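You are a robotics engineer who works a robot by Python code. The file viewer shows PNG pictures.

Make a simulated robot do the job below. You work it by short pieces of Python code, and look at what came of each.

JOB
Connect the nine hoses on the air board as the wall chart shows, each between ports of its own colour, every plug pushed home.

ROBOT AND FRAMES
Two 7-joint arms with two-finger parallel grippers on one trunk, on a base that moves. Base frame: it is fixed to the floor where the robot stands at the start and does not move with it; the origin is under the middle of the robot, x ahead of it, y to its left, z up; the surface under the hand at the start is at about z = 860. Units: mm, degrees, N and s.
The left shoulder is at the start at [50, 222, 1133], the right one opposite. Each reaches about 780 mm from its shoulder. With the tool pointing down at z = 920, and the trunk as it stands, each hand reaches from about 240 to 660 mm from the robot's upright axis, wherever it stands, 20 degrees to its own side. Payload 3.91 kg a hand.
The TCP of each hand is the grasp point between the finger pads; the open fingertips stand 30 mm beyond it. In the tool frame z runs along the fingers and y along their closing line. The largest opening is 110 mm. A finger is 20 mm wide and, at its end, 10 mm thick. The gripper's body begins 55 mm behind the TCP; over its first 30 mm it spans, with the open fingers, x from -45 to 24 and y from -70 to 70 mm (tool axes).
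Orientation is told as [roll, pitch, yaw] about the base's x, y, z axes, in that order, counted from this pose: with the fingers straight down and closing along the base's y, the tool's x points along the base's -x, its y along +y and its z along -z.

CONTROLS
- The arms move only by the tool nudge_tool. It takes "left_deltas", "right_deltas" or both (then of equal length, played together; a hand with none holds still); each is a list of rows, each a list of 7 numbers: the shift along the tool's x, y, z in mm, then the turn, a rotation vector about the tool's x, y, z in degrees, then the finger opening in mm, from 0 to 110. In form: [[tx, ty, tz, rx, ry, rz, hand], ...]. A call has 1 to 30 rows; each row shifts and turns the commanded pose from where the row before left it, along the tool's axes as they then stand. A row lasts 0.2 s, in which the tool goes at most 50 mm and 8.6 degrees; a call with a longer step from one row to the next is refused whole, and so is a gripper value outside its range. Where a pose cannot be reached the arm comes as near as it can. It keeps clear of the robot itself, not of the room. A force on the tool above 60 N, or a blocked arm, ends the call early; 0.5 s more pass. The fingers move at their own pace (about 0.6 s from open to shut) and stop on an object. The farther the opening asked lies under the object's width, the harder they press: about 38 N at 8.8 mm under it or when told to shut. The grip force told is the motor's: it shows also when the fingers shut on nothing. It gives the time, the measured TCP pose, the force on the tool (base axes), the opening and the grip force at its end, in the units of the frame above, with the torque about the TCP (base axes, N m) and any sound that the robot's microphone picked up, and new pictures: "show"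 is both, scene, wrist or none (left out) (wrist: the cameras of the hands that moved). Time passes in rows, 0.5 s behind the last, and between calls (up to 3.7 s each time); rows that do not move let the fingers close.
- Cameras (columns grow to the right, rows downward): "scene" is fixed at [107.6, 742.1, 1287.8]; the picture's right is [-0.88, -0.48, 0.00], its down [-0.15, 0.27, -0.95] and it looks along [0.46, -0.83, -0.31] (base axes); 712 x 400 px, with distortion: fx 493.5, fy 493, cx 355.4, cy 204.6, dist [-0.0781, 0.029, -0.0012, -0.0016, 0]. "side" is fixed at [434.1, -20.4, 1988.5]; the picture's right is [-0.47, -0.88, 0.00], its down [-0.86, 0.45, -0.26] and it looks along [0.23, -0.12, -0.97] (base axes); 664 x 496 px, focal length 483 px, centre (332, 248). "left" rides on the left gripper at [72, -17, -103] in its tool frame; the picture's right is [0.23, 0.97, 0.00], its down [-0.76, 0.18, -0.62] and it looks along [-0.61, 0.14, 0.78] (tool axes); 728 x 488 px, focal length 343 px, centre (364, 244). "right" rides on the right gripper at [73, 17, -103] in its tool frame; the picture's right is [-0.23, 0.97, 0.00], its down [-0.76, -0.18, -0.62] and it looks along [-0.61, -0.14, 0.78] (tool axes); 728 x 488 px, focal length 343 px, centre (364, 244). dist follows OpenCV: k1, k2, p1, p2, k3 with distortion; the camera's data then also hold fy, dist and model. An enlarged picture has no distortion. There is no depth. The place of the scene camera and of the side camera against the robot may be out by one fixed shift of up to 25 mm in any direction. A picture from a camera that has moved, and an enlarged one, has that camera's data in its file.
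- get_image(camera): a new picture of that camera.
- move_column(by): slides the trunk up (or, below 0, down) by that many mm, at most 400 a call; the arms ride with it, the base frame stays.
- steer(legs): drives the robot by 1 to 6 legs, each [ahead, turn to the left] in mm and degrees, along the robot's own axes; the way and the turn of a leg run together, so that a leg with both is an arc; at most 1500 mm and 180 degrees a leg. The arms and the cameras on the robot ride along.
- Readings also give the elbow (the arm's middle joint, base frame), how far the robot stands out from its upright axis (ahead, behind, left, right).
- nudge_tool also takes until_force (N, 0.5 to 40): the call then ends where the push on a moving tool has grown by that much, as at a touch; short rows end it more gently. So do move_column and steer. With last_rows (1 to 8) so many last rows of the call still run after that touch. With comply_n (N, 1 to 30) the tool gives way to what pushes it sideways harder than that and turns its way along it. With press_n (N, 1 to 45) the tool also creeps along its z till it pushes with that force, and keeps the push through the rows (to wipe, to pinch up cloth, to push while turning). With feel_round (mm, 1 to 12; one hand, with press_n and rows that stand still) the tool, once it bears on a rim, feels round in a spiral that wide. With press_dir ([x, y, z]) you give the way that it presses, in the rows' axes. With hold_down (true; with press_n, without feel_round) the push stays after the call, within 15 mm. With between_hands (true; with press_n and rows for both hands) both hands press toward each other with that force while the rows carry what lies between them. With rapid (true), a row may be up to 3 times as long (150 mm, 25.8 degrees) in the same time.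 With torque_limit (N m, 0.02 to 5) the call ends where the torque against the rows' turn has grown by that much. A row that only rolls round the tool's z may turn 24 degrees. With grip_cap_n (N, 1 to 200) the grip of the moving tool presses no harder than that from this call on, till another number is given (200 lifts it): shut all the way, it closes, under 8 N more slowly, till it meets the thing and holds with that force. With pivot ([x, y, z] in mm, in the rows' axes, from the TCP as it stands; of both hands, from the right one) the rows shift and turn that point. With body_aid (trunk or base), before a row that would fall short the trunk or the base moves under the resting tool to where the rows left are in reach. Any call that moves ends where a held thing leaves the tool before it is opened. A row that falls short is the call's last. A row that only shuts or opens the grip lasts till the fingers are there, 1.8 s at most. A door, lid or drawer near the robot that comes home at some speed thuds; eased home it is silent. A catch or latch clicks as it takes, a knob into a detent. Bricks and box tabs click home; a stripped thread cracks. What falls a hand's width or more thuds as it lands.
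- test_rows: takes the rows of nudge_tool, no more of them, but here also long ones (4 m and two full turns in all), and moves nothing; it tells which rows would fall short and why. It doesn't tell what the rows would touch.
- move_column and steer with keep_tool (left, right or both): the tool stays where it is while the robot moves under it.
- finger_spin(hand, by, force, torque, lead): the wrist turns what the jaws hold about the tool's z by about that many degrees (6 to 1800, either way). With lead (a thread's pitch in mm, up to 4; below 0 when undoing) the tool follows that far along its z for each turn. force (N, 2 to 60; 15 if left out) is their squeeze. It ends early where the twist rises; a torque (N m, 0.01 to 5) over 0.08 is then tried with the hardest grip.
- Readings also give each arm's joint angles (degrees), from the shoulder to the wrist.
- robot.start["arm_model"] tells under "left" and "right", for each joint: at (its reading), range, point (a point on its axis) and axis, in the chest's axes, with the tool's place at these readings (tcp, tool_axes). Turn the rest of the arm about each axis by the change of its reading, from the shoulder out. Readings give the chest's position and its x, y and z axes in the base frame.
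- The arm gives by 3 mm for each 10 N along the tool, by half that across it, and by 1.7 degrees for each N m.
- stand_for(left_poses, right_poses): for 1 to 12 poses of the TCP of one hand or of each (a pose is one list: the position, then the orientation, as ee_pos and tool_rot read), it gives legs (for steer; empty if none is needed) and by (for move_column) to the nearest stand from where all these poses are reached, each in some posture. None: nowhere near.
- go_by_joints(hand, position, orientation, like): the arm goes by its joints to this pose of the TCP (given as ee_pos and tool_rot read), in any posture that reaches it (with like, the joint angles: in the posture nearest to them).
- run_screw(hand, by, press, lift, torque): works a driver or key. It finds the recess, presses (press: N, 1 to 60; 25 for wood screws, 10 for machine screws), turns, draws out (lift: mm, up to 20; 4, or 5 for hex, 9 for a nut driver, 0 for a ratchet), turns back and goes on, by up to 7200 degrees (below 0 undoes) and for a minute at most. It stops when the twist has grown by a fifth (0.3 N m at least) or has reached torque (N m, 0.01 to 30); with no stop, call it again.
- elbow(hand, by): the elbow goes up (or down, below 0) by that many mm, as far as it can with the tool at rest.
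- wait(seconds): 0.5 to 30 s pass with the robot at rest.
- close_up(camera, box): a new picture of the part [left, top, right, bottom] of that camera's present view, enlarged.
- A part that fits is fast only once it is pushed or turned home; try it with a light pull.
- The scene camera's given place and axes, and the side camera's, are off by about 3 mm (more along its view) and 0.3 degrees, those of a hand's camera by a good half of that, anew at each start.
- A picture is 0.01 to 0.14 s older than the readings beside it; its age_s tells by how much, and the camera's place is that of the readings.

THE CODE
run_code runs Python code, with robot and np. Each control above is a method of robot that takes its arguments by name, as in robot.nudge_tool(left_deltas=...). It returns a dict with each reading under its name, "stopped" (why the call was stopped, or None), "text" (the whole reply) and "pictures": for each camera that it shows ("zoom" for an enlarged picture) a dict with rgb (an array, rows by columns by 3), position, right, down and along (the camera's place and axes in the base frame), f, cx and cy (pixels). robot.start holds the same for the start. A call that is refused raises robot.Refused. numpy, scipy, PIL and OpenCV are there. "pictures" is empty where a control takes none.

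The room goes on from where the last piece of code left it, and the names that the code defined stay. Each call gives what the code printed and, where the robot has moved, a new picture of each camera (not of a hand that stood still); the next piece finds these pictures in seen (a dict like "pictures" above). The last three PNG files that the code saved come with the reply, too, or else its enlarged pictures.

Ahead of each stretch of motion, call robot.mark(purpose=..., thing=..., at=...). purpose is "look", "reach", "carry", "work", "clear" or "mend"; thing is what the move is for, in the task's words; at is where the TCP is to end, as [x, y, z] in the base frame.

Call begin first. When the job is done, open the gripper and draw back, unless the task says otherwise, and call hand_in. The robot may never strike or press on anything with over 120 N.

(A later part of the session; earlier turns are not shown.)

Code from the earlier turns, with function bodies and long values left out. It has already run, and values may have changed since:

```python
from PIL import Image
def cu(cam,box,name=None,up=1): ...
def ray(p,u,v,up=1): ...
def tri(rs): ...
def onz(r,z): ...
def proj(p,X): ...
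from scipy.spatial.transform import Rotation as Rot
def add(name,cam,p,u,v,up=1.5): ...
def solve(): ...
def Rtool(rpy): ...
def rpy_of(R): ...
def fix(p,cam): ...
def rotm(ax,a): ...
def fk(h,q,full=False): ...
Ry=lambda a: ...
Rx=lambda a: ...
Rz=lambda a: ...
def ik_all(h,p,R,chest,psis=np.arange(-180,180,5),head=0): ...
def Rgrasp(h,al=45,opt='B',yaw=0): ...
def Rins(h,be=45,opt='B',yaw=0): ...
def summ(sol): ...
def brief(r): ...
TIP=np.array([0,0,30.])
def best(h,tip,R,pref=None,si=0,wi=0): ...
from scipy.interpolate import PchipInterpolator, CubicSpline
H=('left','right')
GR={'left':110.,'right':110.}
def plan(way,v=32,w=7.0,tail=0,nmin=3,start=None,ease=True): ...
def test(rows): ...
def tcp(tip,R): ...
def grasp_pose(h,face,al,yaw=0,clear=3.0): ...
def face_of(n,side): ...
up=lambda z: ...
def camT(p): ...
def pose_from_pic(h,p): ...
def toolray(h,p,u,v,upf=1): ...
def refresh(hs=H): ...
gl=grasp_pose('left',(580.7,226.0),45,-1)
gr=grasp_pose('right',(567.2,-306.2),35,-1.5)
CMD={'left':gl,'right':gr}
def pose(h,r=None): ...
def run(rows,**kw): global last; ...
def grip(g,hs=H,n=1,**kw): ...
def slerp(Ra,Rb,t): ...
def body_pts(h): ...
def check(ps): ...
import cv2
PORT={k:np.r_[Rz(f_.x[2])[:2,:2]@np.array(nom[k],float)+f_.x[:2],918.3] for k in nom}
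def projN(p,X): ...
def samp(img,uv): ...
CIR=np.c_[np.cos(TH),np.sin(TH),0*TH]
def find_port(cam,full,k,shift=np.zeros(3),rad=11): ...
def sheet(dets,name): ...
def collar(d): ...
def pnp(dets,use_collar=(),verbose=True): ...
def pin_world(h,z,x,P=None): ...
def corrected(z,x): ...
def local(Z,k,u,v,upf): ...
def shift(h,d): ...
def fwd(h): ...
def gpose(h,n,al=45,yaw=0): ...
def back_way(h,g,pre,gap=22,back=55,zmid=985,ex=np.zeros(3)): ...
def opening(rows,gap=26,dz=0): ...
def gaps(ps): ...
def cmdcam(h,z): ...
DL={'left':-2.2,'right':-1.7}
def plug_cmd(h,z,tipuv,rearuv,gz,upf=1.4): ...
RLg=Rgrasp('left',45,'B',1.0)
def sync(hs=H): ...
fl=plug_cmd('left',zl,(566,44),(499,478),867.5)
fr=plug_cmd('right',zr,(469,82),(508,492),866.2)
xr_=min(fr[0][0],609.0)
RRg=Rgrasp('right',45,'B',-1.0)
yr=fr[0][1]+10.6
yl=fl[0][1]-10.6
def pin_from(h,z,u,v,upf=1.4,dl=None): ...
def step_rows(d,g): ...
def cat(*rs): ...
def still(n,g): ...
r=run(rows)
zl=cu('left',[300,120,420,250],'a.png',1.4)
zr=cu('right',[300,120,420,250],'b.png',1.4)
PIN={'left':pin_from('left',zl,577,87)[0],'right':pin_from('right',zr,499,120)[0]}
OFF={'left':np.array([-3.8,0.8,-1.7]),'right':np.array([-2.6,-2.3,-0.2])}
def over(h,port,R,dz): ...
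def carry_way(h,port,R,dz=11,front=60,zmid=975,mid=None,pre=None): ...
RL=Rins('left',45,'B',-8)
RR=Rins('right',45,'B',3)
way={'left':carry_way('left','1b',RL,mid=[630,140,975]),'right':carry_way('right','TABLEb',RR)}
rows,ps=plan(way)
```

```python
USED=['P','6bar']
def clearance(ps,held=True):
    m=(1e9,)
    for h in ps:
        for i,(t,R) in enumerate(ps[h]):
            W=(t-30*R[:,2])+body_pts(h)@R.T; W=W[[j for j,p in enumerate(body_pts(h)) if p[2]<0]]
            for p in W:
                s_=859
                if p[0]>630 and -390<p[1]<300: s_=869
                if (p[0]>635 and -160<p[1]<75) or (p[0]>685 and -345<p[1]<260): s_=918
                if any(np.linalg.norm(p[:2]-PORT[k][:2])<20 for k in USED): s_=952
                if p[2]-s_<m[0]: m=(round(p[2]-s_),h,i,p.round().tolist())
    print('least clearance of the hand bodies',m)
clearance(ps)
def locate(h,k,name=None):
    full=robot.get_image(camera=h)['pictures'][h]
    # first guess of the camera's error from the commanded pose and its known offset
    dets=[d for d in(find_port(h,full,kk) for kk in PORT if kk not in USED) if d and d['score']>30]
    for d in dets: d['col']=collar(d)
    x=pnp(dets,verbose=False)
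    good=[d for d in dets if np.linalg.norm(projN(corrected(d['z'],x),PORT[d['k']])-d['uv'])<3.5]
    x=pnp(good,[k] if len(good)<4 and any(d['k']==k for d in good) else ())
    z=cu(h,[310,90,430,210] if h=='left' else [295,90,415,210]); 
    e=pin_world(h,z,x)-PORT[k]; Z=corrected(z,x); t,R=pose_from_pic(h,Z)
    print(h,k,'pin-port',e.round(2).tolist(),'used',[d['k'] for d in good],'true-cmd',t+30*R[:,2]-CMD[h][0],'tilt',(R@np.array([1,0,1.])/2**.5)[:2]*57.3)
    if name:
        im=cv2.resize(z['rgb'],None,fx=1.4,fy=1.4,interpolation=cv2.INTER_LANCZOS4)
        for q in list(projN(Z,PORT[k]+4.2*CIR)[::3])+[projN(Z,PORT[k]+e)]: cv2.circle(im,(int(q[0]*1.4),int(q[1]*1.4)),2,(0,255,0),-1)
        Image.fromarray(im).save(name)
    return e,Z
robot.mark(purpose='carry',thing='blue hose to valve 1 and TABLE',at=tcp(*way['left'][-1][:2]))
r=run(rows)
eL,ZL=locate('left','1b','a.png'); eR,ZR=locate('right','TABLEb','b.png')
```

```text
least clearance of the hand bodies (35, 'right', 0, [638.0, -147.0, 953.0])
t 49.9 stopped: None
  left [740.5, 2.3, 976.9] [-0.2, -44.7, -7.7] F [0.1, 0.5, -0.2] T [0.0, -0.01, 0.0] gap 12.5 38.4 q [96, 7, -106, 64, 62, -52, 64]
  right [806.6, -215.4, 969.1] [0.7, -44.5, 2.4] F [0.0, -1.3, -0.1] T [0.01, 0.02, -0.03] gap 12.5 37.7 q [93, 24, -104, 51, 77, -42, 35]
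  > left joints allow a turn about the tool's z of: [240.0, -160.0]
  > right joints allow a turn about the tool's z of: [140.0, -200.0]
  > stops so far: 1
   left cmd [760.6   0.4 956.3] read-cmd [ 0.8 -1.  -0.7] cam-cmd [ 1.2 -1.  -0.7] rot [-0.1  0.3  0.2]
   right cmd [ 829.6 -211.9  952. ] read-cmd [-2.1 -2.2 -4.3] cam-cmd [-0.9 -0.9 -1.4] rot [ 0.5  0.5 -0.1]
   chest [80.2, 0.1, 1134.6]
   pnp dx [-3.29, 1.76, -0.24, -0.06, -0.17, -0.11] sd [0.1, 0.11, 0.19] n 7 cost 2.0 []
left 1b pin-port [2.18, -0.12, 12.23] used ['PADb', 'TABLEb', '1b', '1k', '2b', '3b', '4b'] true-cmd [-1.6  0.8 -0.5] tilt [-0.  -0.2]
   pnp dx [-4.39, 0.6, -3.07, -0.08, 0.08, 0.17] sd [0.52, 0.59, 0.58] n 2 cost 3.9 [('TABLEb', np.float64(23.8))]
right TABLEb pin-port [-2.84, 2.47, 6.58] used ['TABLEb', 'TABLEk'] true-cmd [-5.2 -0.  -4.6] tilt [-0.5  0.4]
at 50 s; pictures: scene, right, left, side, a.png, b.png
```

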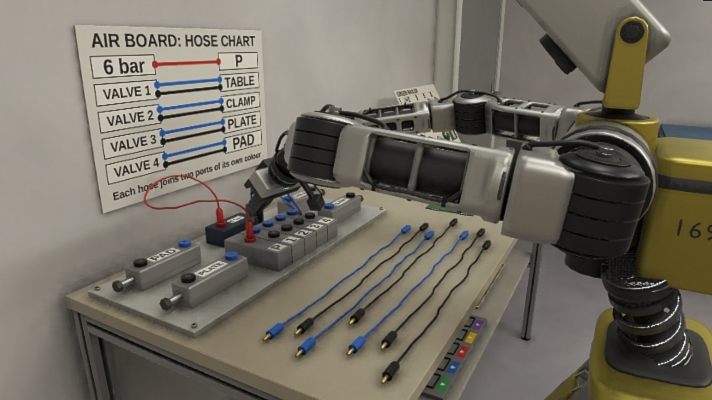

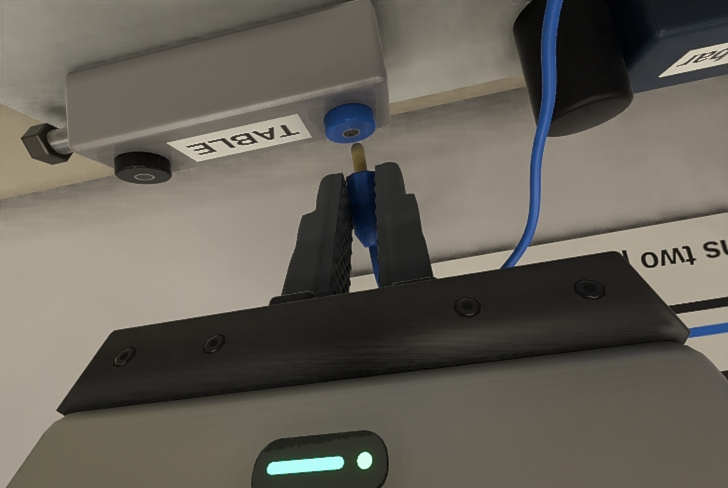

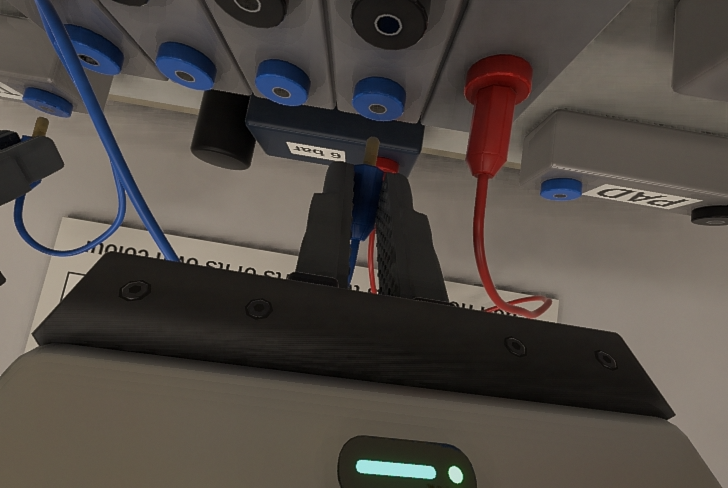

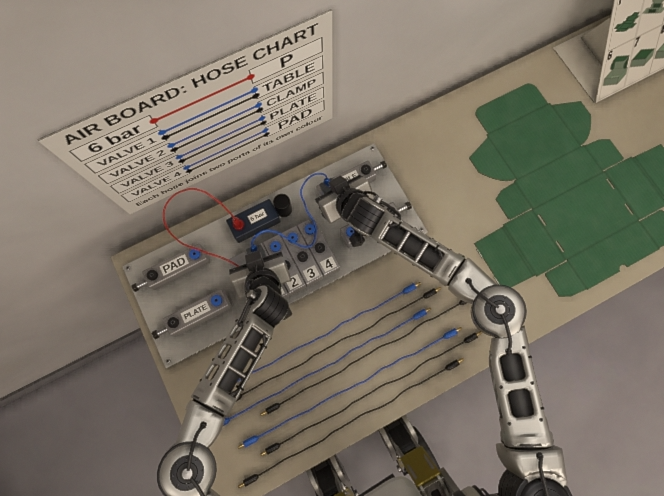

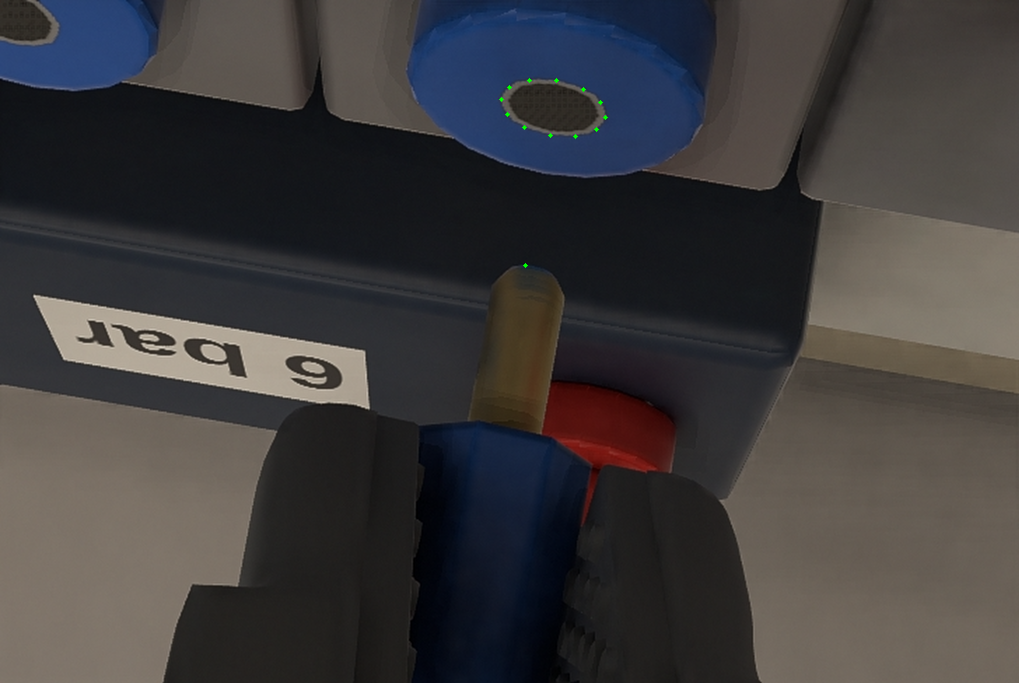

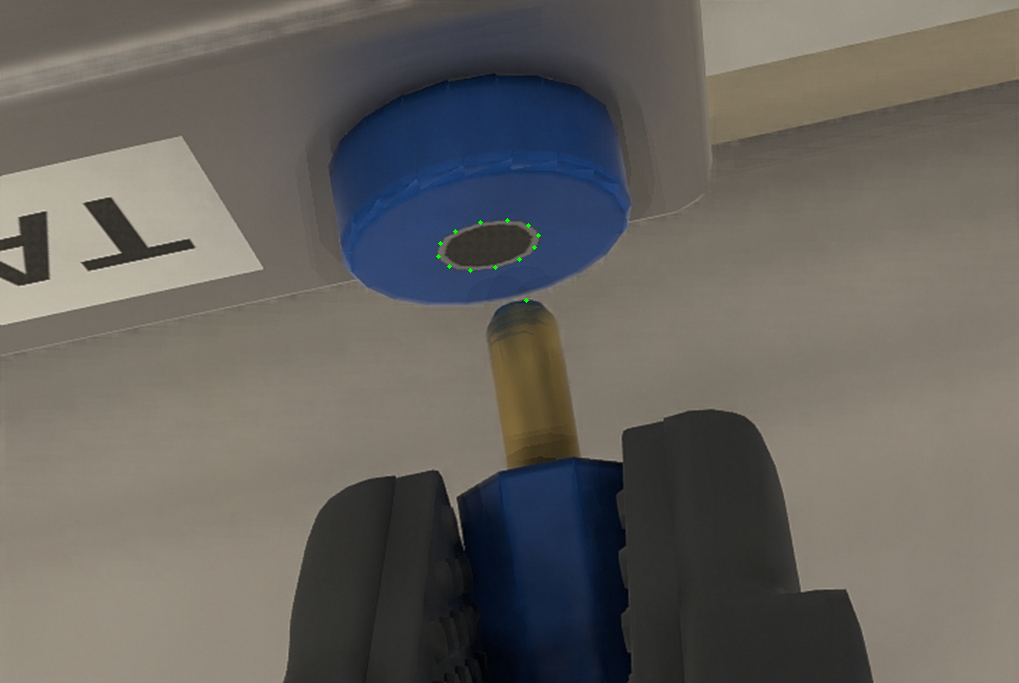

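```python
u1=cu('side',[235,160,365,280],'a.png',1.5); u2=cu('scene',[235,160,345,260],'b.png',1.4); u3=cu('left',[0,0,240,280],'c.png',1.3)
```

```text
at 50 s; pictures: a.png, b.png, c.png
```

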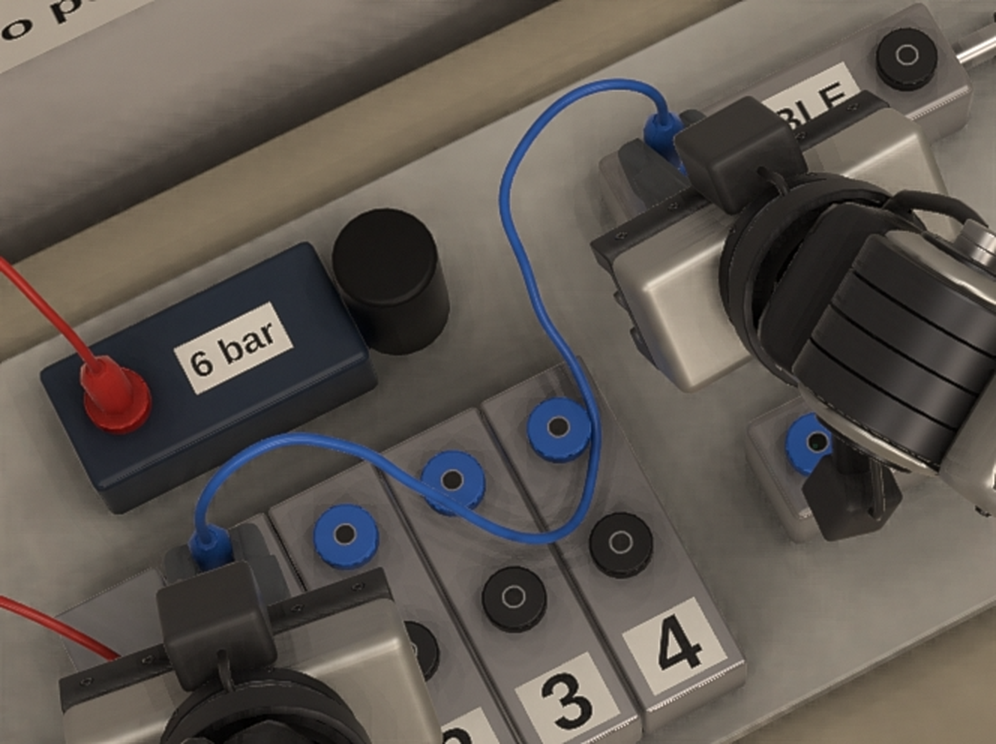

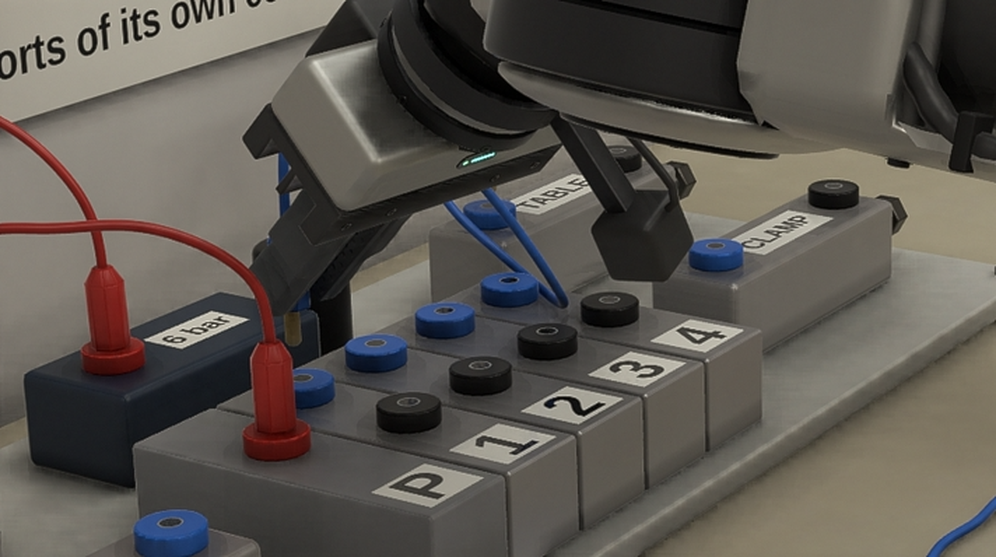

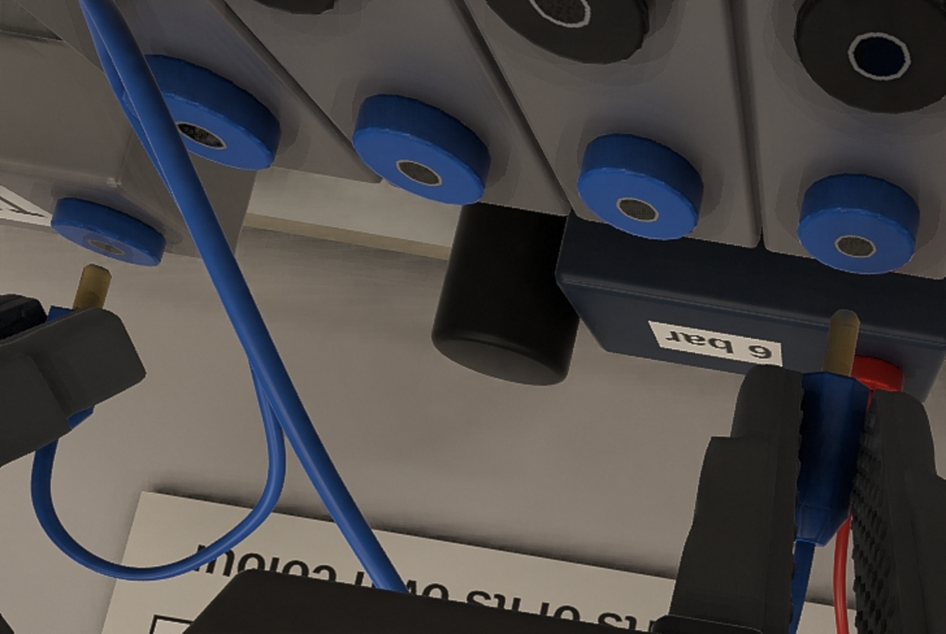

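```python
NS=24; LH=468.; ls=LH/NS; EZ=np.array([0,0,1.])
def height(P):
    x,y=P[:,0],P[:,1]; hgt=np.full(len(P),859.)
    def box(x0,x1,y0,y1,z):
        d=np.maximum(np.maximum(x0-x,x-x1),np.maximum(y0-y,y-y1)); return z-np.clip(d,0,None)*4
    for b_ in((635,890,-382,295,869),(640,785,-153,67,912),(690,728,105,252,912),(810,848,105,252,912),(690,728,-338,-192,912),(810,848,-338,-192,912),(820,872,-72,30,912),(827,864,-115,-78,935)):
        hgt=np.maximum(hgt,box(*b_))
    return hgt+2
def plugframe(h,tip,R,al=45):
    """hose frame at a held plug's rear; z runs along the hose from the left end to the right end"""
    a=R@np.array([np.cos(np.radians(al)),0,np.sin(np.radians(al))]); rear=tip-a*23.5
    z=-a if h=='left' else a; x=R[:,1] if h=='left' else -R[:,1]
    return rear,np.c_[x,np.cross(z,x),z]
def nodes(p0,Rs): return np.vstack([p0,p0+np.cumsum(Rs[:,:,2]*ls,0)])
KT=np.kron(2*np.eye(NS)-np.eye(NS,k=1)-np.eye(NS,k=-1)+np.diag(np.r_[1,np.zeros(NS-2),1]),np.eye(3))/ls
def relax(Rs,A,B,Lg,it=60,drag=2e-7,gj=1.0,obst=None):
    w=ls/Lg**3; kp=1e-3; kc=3e-6
    for _ in range(it):
        P=nodes(A[0],Rs); T=Rs[:,:,2]*ls
        Ra=np.concatenate([A[1][None],Rs]); Rb=np.concatenate([Rs,B[1][None]])
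        ph=Rot.from_matrix(Rb@Ra.transpose(0,2,1)).as_rotvec()/ls; ph[0]*=2; ph[-1]*=2
        if gj!=1:
            tm=Ra[:,:,2]+Rb[:,:,2]; tm/=np.linalg.norm(tm,axis=1)[:,None]; ph+=(gj-1)*tm*(ph*tm).sum(1)[:,None]
        F=np.zeros((NS,3)); F[:,2]-=w; Kn=np.zeros((NS,3,3)); Q=P[1:]
        h0=height(Q); gx=(height(Q+[.5,0,0])-h0)/.5; gy=(height(Q+[0,.5,0])-h0)/.5; n=np.c_[-gx,-gy,np.ones(NS)]; nn=np.linalg.norm(n,axis=1); n/=nn[:,None]; pen=np.clip((h0-Q[:,2])/nn,0,None)
        F+=kc*pen[:,None]*n; Kn+=kc*(pen>0)[:,None,None]*n[:,:,None]*n[:,None,:]
        pw=np.clip(Q[:,0]-951,0,None); F[:,0]-=kc*pw; Kn[:,0,0]+=kc*(pw>0)
        F[-1]+=kp*(B[0]-P[-1]); Kn[-1]+=kp*np.eye(3); Kn+=drag*np.eye(3)
        Fc=np.cumsum(F[::-1],0)[::-1]; tq=np.cross(T,Fc)+ph[1:]-ph[:-1]
        S=np.zeros((NS,3,3)); S[:,0,1]=T[:,2];S[:,0,2]=-T[:,1];S[:,1,0]=-T[:,2];S[:,1,2]=T[:,0];S[:,2,0]=T[:,1];S[:,2,1]=-T[:,0]
        Kc=np.cumsum(Kn[::-1],0)[::-1]; idx=np.maximum.outer(np.arange(NS),np.arange(NS))
        Hs=np.einsum('iba,ijbc,jcd->iajd',S,Kc[idx],S).reshape(3*NS,3*NS)+KT+np.eye(3*NS)*(0.002+min(np.abs((T*Fc).sum(1)).max(),.05))
        d=np.linalg.solve(Hs,tq.ravel()).reshape(NS,3); m=np.abs(d).max(); d*=min(1,.08/m)
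        Rs=Rot.from_rotvec(d).as_matrix()@Rs
    return Rs
def simulate(path,Lg,sub=3,it=12,fin=150,seed=0,als=(45,45),**kw):
    rng=np.random.default_rng(seed); A=plugframe('left',*path['left'][0],als[0]); 
    Rs=Rot.from_rotvec(np.c_[np.zeros((NS,2)),0.16*np.sin(np.arange(NS)*1.25+rng.uniform(0,6))]).as_matrix()@A[1]; out=[]
    for i in range(1,len(path['left'])):
        for s_ in np.arange(1,sub+1)/sub:
            E=[plugframe(h,path[h][i-1][0]*(1-s_)+path[h][i][0]*s_,slerp(path[h][i-1][1],path[h][i][1],s_),al) for h,al in zip(H,als)]
            Rs=relax(Rs,*E,Lg,it,**kw)
        out.append(nodes(E[0][0],Rs))
    Rs=relax(Rs,*E,Lg,fin,**kw); out.append(nodes(E[0][0],Rs)); return out
import time
# the red hose's carry, replayed
RL0=Rins('left',45,'B',-40); RR0=Rins('right',55,'B',20); st0={'left':(*gl,0),'right':(*gr,0)}
w0={'left':[(gl[0]+[0,-6,35],slerp(gl[1],RL0,.08),0),(np.array([620,190,985.]),slerp(gl[1],RL0,.55),0),(np.array([700,120,1050.]),RL0,0),(np.array([734,45,929.]),RL0,0)],
     'right':[(gr[0]+[0,6,35],slerp(gr[1],RR0,.08),0),(np.array([630,-240,985.]),slerp(gr[1],RR0,.55),0),(np.array([760,-110,1050.]),RR0,0),(np.array([846,9,929.]),RR0,0)]}
_,p0=plan(w0,start=st0); pathR={'left':[gl]+p0['left'],'right':[gr]+p0['right']}
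pathB={'left':[(np.array([611.1,237.9,866.]),RLg)]+ps['left'],'right':[(np.array([608.6,-276.9,866.]),RRg)]+ps['right']}
PS=fix(cu('side',[130,150,390,330]),'side'); PC=fix(cu('scene',[130,140,370,280]),'scene')
ims=[PS['rgb'].copy(),PC['rgb'].copy()]
for Lg,col in((70,(0,255,0)),(90,(255,255,0)),(110,(255,0,255)),(140,(0,255,255))):
    t0=time.time()
    for pth,als in((pathR,(45,35)),(pathB,(45,45))):
        o=simulate(pth,Lg,als=als)[-1]; print(Lg,o[NS//2],o[:,2].max().round(),round(time.time()-t0,1))
        for im,Z in zip(ims,(PS,PC)): cv2.polylines(im,[projN(Z,o).astype(np.int32)],False,col,1)
Image.fromarray(ims[0]).resize((996,744)).save('a.png');Image.fromarray(ims[1]).resize((1068,597)).save('b.png')
```

```text
70 [877.6  80.8 853.4] 977.0 2.4
70 [890.7 -83.4 880.8] 1004.0 4.6
90 [896.5 124.2 913.6] 992.0 2.3
90 [934.2 -70.  970.2] 1021.0 4.4
110 [ 880.1  142.1 1051.7] 1058.0 2.4
110 [ 843.   -94.7 1142.7] 1143.0 4.8
140 [ 790.1   26.8 1147.2] 1147.0 2.5
140 [ 795.3 -108.  1152.6] 1153.0 4.9
at 50 s; pictures: a.png, b.png
```

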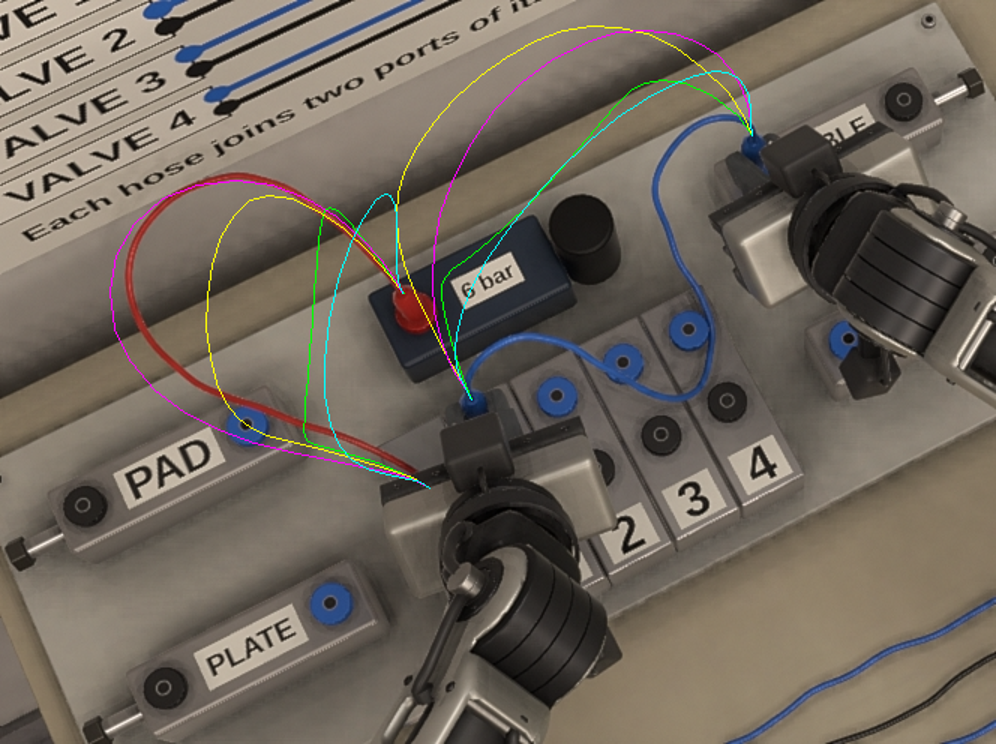

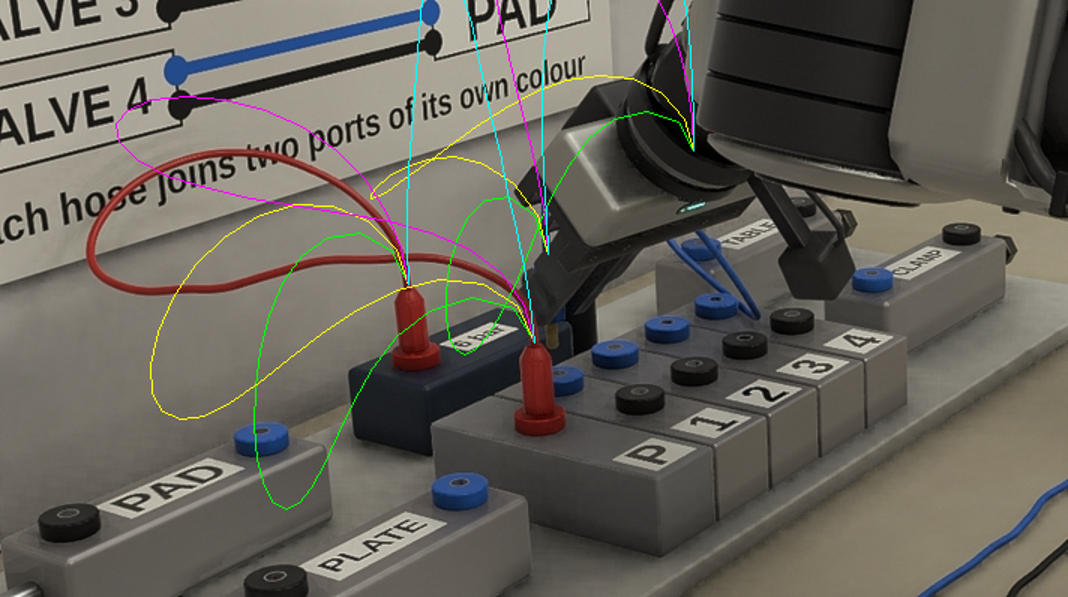

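```python
def relax(Rs,A,B,Lg,it=60,drag=2e-7,gj=1.0,mu=0.8,S_=None,pull=None):
    w=ls/Lg**3; kp=1e-3; kc=3e-5; kt=1e-5; idx=np.maximum.outer(np.arange(NS),np.arange(NS))
    if S_ is None: S_={}
    for _ in range(it):
        P=nodes(A[0],Rs); T=Rs[:,:,2]*ls
        Ra=np.concatenate([A[1][None],Rs]); Rb=np.concatenate([Rs,B[1][None]])
        ph=Rot.from_matrix(Rb@Ra.transpose(0,2,1)).as_rotvec()/ls; ph[0]*=2; ph[-1]*=2
        if gj!=1:
            tm=Ra[:,:,2]+Rb[:,:,2]; tm/=np.linalg.norm(tm,axis=1)[:,None]; ph+=(gj-1)*tm*(ph*tm).sum(1)[:,None]
        F=np.zeros((NS,3)); F[:,2]-=w; Kn=np.zeros((NS,3,3)); Q=P[1:]
        h0=height(Q); gx=(height(Q+[.5,0,0])-h0)/.5; gy=(height(Q+[0,.5,0])-h0)/.5; n=np.c_[-gx,-gy,np.ones(NS)]; nn=np.linalg.norm(n,axis=1); n/=nn[:,None]; pen=np.clip((h0-Q[:,2])/nn,0,None)
        NN=n[:,:,None]*n[:,None,:]; F+=kc*pen[:,None]*n; Kn+=kc*(pen>0)[:,None,None]*NN
        an=S_.get('an',Q.copy()); dd=Q-an; dd-=n*(dd*n).sum(1)[:,None]; dn=np.linalg.norm(dd,axis=1)+1e-9; cap=mu*kc*pen/kt; dd*=np.minimum(1,cap/dn)[:,None]; S_['an']=Q-dd
        F-=kt*dd; Kn+=(kt*np.minimum(1,cap/dn))[:,None,None]*(np.eye(3)-NN)
        pw=np.clip(Q[:,0]-951,0,None); F[:,0]-=kc*pw; Kn[:,0,0]+=kc*(pw>0)
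        if pull is not None: F[pull[0]]+=1e-4*(pull[1]-Q[pull[0]]); Kn[pull[0]]+=1e-4*np.eye(3)
        F[-1]+=kp*(B[0]-P[-1]); Kn[-1]+=kp*np.eye(3); Kn+=drag*np.eye(3)
        Fc=np.cumsum(F[::-1],0)[::-1]; tq=np.cross(T,Fc)+ph[1:]-ph[:-1]
        S=np.zeros((NS,3,3)); S[:,0,1]=T[:,2];S[:,0,2]=-T[:,1];S[:,1,0]=-T[:,2];S[:,1,2]=T[:,0];S[:,2,0]=T[:,1];S[:,2,1]=-T[:,0]
        Kc=np.cumsum(Kn[::-1],0)[::-1]
        Hs=(S.transpose(0,2,1)[:,None]@Kc[idx]@S[None]).transpose(0,2,1,3).reshape(3*NS,3*NS)+KT+np.eye(3*NS)*(0.002+min(np.abs((T*Fc).sum(1)).max(),.05))
        d=np.linalg.solve(Hs,tq.ravel()).reshape(NS,3); m=np.abs(d).max(); d*=min(1,.08/m)
        Rs=Rot.from_rotvec(d).as_matrix()@Rs
    return Rs
LG=103
def simulate(path,Lg=None,sub=4,it=8,fin=100,seed=0,als=(45,45),Rs=None,pull=None,ret=False,**kw):
    Lg=Lg or LG; rng=np.random.default_rng(seed); A=plugframe('left',*path['left'][0],als[0]); S_={}
    if Rs is None: Rs=Rot.from_rotvec(np.c_[np.zeros((NS,2)),0.16*np.sin(np.arange(NS)*1.25+rng.uniform(0,6))]).as_matrix()@A[1]
    out=[]; n_=len(path['left'])
    for i in range(1,n_):
        for s_ in np.arange(1,sub+1)/sub:
            E=[plugframe(h,path[h][i-1][0]*(1-s_)+path[h][i][0]*s_,slerp(path[h][i-1][1],path[h][i][1],s_),al) for h,al in zip(H,als)]
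            Rs=relax(Rs,*E,Lg,it,S_=S_,pull=None if pull is None else pull((i-1+s_)/(n_-1)),**kw)
        out.append(nodes(E[0][0],Rs))
    Rs=relax(Rs,*E,Lg,fin,S_=S_,pull=None if pull is None else pull(1),**kw); out.append(nodes(E[0][0],Rs)); return (out,Rs) if ret else out
for mu in (0.5,1.0):
  for sd in (0,1):
    for nm,pth,als in(('red',pathR,(45,35)),('blue',pathB,(45,45))):
        o=simulate(pth,als=als,mu=mu,seed=sd); print(nm,mu,[x[NS//2].round().astype(int).tolist() for x in o[3::3]],o[-1][NS//2])
m0=np.array([610,-20,862.]); m1=np.array([728,-108,915.])
o,RsM=simulate(pathB,pull=lambda s:(NS//2-1,m0+(m1-m0)*s+[-40*np.sin(np.pi*s),0,30*np.sin(np.pi*s)]),ret=True)
E=[plugframe(h,*pathB[h][-1]) for h in H]; RsM2=relax(RsM,*E,LG,300); o2=nodes(E[0][0],RsM2); print(o[-1][NS//2],o2[NS//2])
ims=[PS['rgb'].copy(),PC['rgb'].copy()]
for oo,col in((o[-1],(0,255,0)),(o2,(255,255,0))):
    for im,Z in zip(ims,(PS,PC)): cv2.polylines(im,[projN(Z,oo).astype(np.int32)],False,col,1)
Image.fromarray(ims[0]).resize((996,744)).save('a.png')
```

```text
red 0.5 [[599, -37, 872], [639, -32, 910], [718, -22, 974], [800, -4, 1070], [851, 24, 1151], [896, 69, 1129], [905, 126, 1033], [895, 148, 992]] [895.1 147.8 991.8]
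blue 0.5 [[622, -25, 859], [632, -37, 881], [652, -58, 911], [813, -47, 1000], [850, -64, 1058], [894, -72, 1091], [921, -72, 1071]] [ 921.3  -72.4 1070.9]
red 0.5 [[599, -37, 872], [639, -32, 910], [718, -22, 974], [800, -4, 1070], [851, 24, 1151], [896, 69, 1129], [905, 126, 1033], [895, 148, 992]] [895.1 147.8 991.8]
blue 0.5 [[621, -25, 859], [632, -37, 881], [652, -58, 911], [813, -47, 1000], [850, -64, 1058], [894, -72, 1091], [921, -72, 1071]] [ 921.3  -72.4 1070.9]
red 1.0 [[599, -37, 872], [639, -32, 909], [718, -22, 974], [800, -4, 1070], [851, 24, 1151], [896, 69, 1129], [905, 126, 1033], [895, 148, 992]] [895.1 147.8 991.8]
blue 1.0 [[620, -25, 859], [632, -37, 881], [639, -56, 906], [813, -48, 996], [850, -64, 1058], [894, -72, 1091], [921, -72, 1071]] [ 921.3  -72.4 1070.9]
red 1.0 [[599, -37, 872], [639, -32, 909], [718, -22, 974], [800, -4, 1070], [851, 24, 1151], [896, 69, 1129], [905, 126, 1033], [895, 148, 992]] [895.1 147.8 991.8]
blue 1.0 [[620, -25, 859], [632, -37, 881], [639, -56, 906], [813, -48, 996], [850, -64, 1058], [894, -72, 1091], [921, -72, 1071]] [ 921.3  -72.4 1070.9]
[ 724.6 -108.6  915.2] [ 669.  -141.2 1070.1]
at 50 s; pictures: a.png
```

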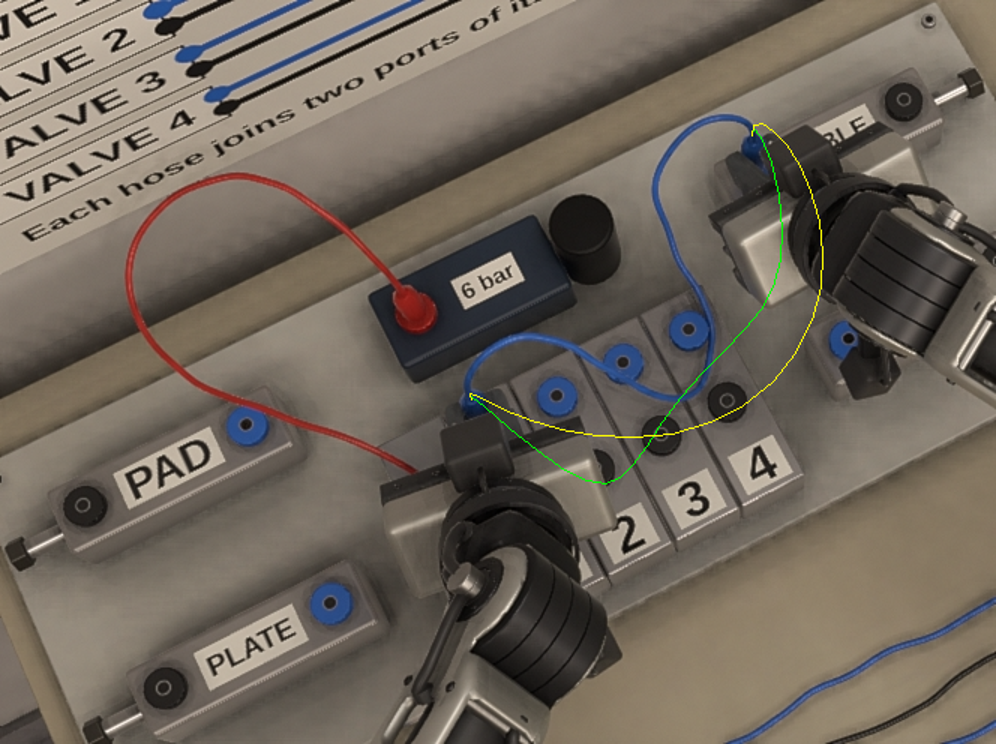

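```python
o,Rs1=simulate(pathB,ret=True); E=[plugframe(h,*pathB[h][-1]) for h in H]; k_=NS//2-1
pp=PchipInterpolator([0,1,2,3],[o[-1][NS//2],[900,-90,930],[800,-105,915],[726,-110,916]])
for s_ in np.linspace(0,3,40): Rs1=relax(Rs1,*E,LG,8,pull=(k_,pp(s_)))
Rs1=relax(Rs1,*E,LG,100,pull=(k_,pp(3))); o1=nodes(E[0][0],Rs1)
print('hose pulls with (in hose weights)',((o1[NS//2]-pp(3))*1e-4/(LH/LG**3)).round(2).tolist())
im=PS['rgb'].copy(); cv2.polylines(im,[projN(PS,o1).astype(np.int32)],False,(0,255,0),1); Image.fromarray(im).resize((996,744)).save('a.png')
for lift in (0,20,40,60):
    pth={h:[(pathB[h][-1][0]+up(z),pathB[h][-1][1]) for z in (0,lift/2,lift,lift,lift/2,0)] for h in H}
    o=simulate(pth,Rs=Rs1); print(lift,[x[NS//2].round().astype(int).tolist() for x in o])
```

```text
hose pulls with (in hose weights) [-0.78, -0.13, 0.04]
0 [[663, -142, 1056], [668, -141, 1067], [669, -141, 1070], [669, -141, 1070], [669, -141, 1070], [669, -141, 1070]]
20 [[663, -142, 1066], [668, -141, 1087], [669, -141, 1090], [669, -141, 1080], [669, -141, 1070], [669, -141, 1070]]
40 [[663, -142, 1076], [668, -141, 1107], [669, -141, 1110], [669, -141, 1090], [669, -141, 1070], [669, -141, 1070]]
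60 [[663, -142, 1086], [668, -141, 1127], [669, -141, 1130], [669, -141, 1100], [669, -141, 1070], [669, -141, 1070]]
at 50 s; pictures: a.png
```

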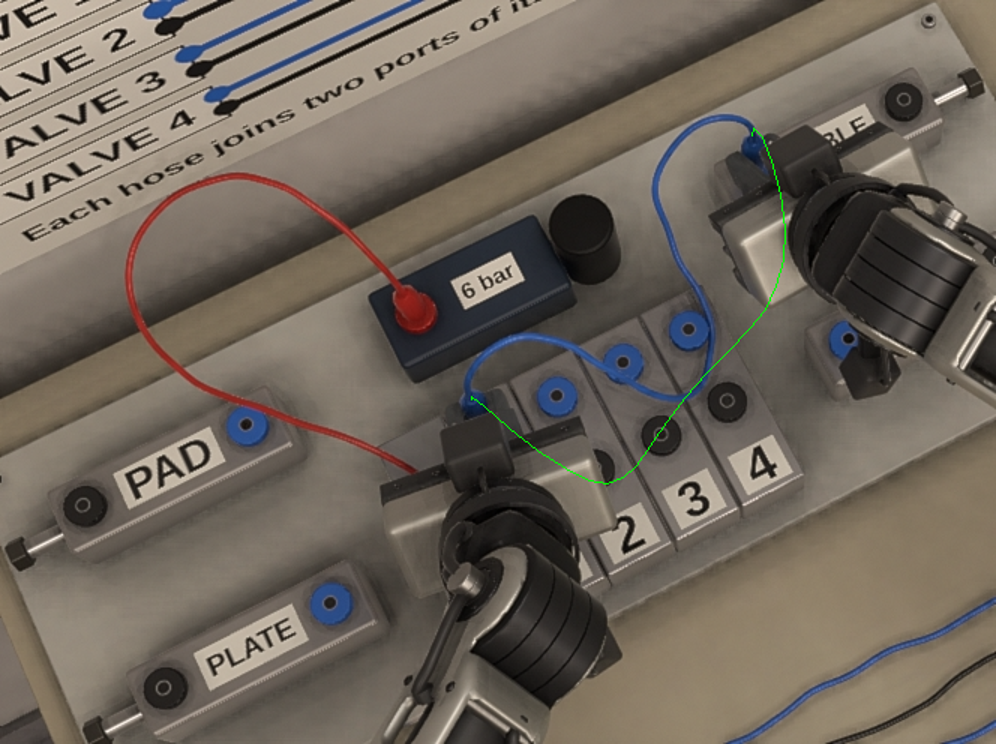

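```python
RL2=Rins('left',27,'B',-10); RR2=Rins('right',27,'B',3)
hov={h:CMD[h] for h in H}
way={'left':[(CMD['left'][0]+[3,0,35],slerp(RL,RL2,.4),0),(np.array([765,0,1020.]),RL2,0)],'right':[(CMD['right'][0]+[-8,0,35],slerp(RR,RR2,.4),0),(np.array([797,-212,1020.]),RR2,0)]}
rows,ps=plan(way,v=20); t_=test(rows)
if 'every row' in t_['text']:
    robot.mark(purpose='mend',thing='blue hose slack off the valve ports',at=tcp(*way['left'][-1][:2])); r=run(rows)
    u1=cu('side',[215,140,385,290],'a.png',1.3)
```

```text
TEST 6 rows: every row is in reach
t 51.8 stopped: None
  left [753.1, 1.7, 1046.6] [-0.3, -27.1, -9.7] F [-0.6, -0.4, -0.6] T [-0.02, 0.01, 0.01] gap 12.5 38.0 q [100, -8, -95, 25, 89, -72, 25]
  right [783.2, -214.6, 1044.2] [0.6, -26.3, 2.9] F [-0.8, 1.3, -1.0] T [0.02, 0.02, -0.01] gap 12.5 38.5 q [100, 15, -97, 32, 93, -70, 14]
  > left joints allow a turn about the tool's z of: [190.0, -140.0]
  > right joints allow a turn about the tool's z of: [160.0, -180.0]
  > stops so far: 1
   left cmd [ 765.    0. 1020.] read-cmd [ 1.5 -0.8 -0.1] cam-cmd [ 1.2 -0.1  0.7] rot [-0.3 -0.1  0.2]
   right cmd [ 797. -212. 1020.] read-cmd [-0.5 -1.6 -2.7] cam-cmd [-0.4 -1.7 -2. ] rot [0.5 0.7 0.2]
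   chest [80.1, -0.9, 1131.3]
at 52 s; pictures: scene, right, left, side, a.png
```

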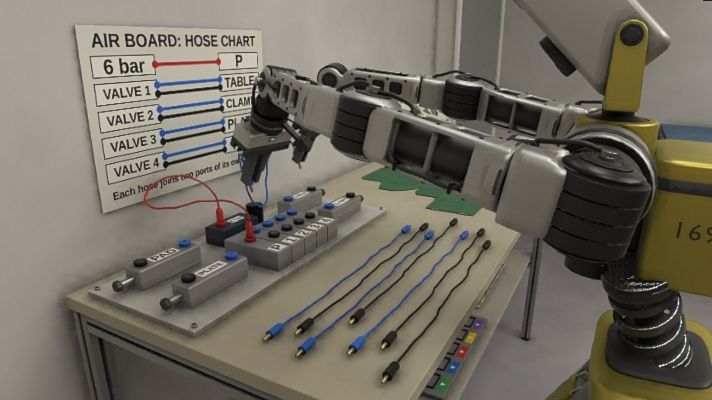

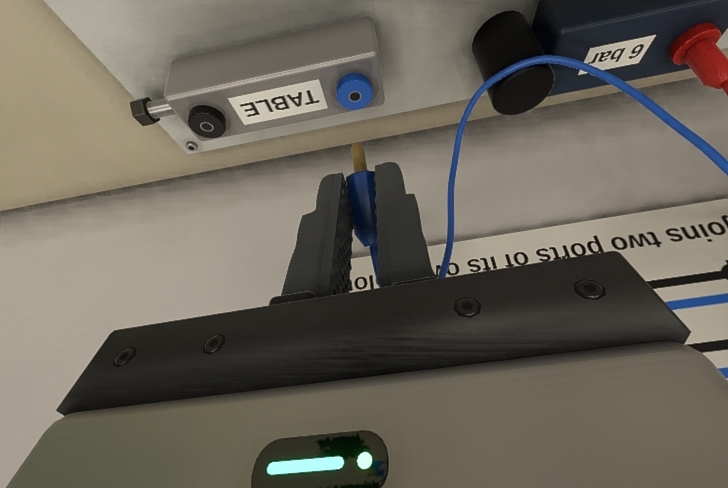

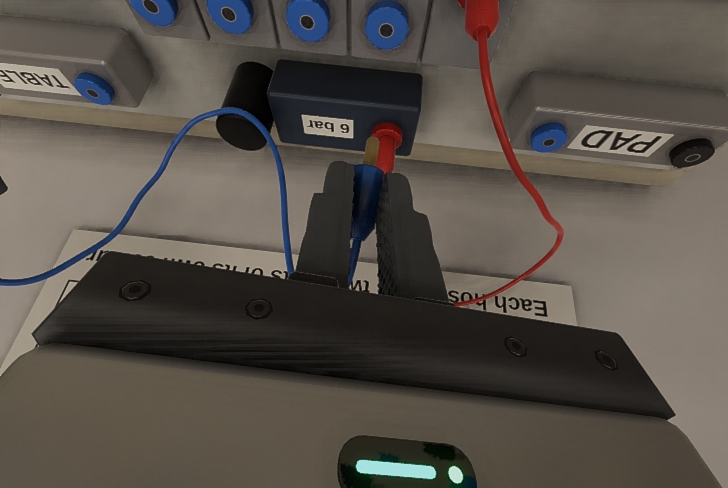

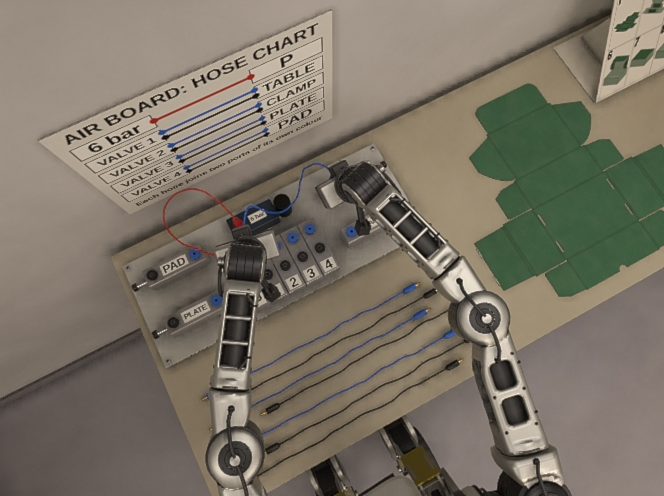

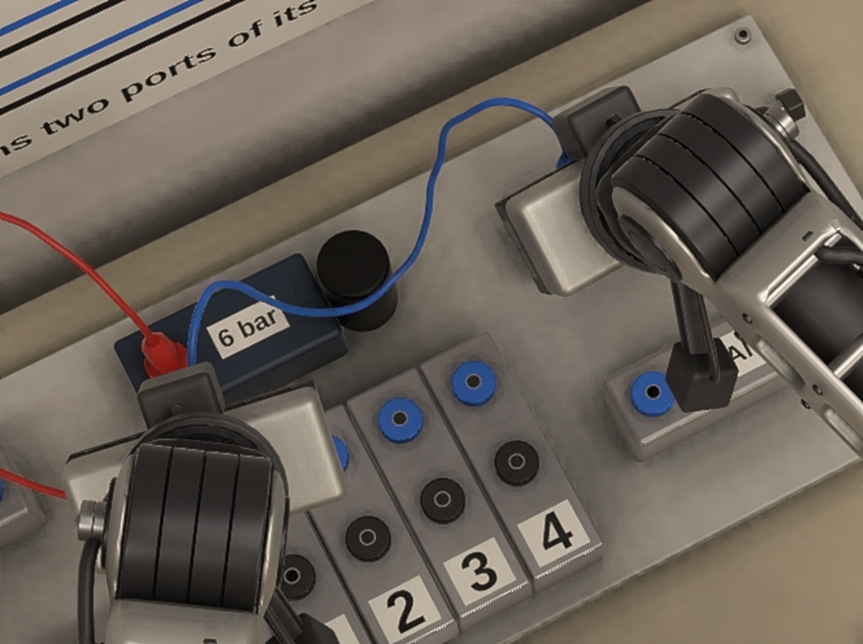

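```python
print(tri([ray(fix(u1,'side'),345,313,1.3),ray(seen['left'],238,110),ray(seen['right'],550,59)]))
endL=hov['left'][0]-np.r_[eL[:2],eL[2]-10]; endR=hov['right'][0]-np.r_[eR[:2],eR[2]-10]
way={'left':[(np.array([772,0,976.]),slerp(RL2,RL,.15),0),(endL+[2,0,7],slerp(RL2,RL,.9),0),(endL,RL,0)],'right':[(np.array([810,-213,976.]),slerp(RR2,RR,.2),0),(endR+[-2,0,7],slerp(RR2,RR,.9),0),(endR,RR,0)]}
rows,ps=plan(way,v=20,w=6); t_=test(rows)
if 'every row' in t_['text']:
    robot.mark(purpose='carry',thing='blue hose to valve 1 and TABLE',at=tcp(endL,RL)); r=run(rows)
    eL,ZL=locate('left','1b','a.png'); eR,ZR=locate('right','TABLEb','b.png'); u1=cu('side',[235,160,365,280],'c.png',1.3)
```

```text
(array([821.9, -93.2, 930.6]), [5.99, 3.9, 3.4])
TEST 7 rows: every row is in reach
t 53.6 stopped: None
  left [735.8, 3.1, 976.6] [-0.4, -44.7, -7.6] F [-0.8, -0.4, -0.8] T [-0.01, 0.01, 0.01] gap 12.5 38.0 q [97, 8, -108, 65, 63, -52, 66]
  right [812.0, -216.9, 971.4] [0.8, -44.0, 2.5] F [0.3, 0.3, -0.4] T [-0.02, 0.01, 0.0] gap 12.5 38.0 q [93, 23, -104, 49, 79, -42, 32]
  > left joints allow a turn about the tool's z of: [240.0, -160.0]
  > right joints allow a turn about the tool's z of: [140.0, -200.0]
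  > stops so far: 1
   left cmd [758.4   0.5 954. ] read-cmd [-1.7 -0.4  1.3] cam-cmd [-0.9 -0.7  0.8] rot [-0.2  0.3  0.1]
   right cmd [ 832.5 -214.4  955.4] read-cmd [ 0.3 -1.2 -5.6] cam-cmd [ 1.  -1.  -4.7] rot [0.5 1.  0.1]
   chest [80.0, -0.5, 1136.1]
   pnp dx [-3.6, 1.17, -1.12, 0.02, -0.26, -0.06] sd [0.08, 0.1, 0.18] n 8 cost 2.4 []
left 1b pin-port [-2.73, -0.4, 10.82] used ['PADb', 'PADk', 'TABLEb', '1b', '1k', '2b', '3b', '4b'] true-cmd [-4.3  0.4  0.3] tilt [-0.1 -0.2]
   pnp dx [-4.9, 1.17, -1.1, -0.05, 0.05, 0.15] sd [0.5, 0.57, 0.55] n 2 cost 3.3 [('TABLEb', np.float64(23.81))]
right TABLEb pin-port [1.17, 0.49, 8.68] used ['TABLEb', 'TABLEk'] true-cmd [-3.9  0.5 -5.9] tilt [-1.   0.4]
at 54 s; pictures: scene, right, left, side, a.png, b.png, c.png
```

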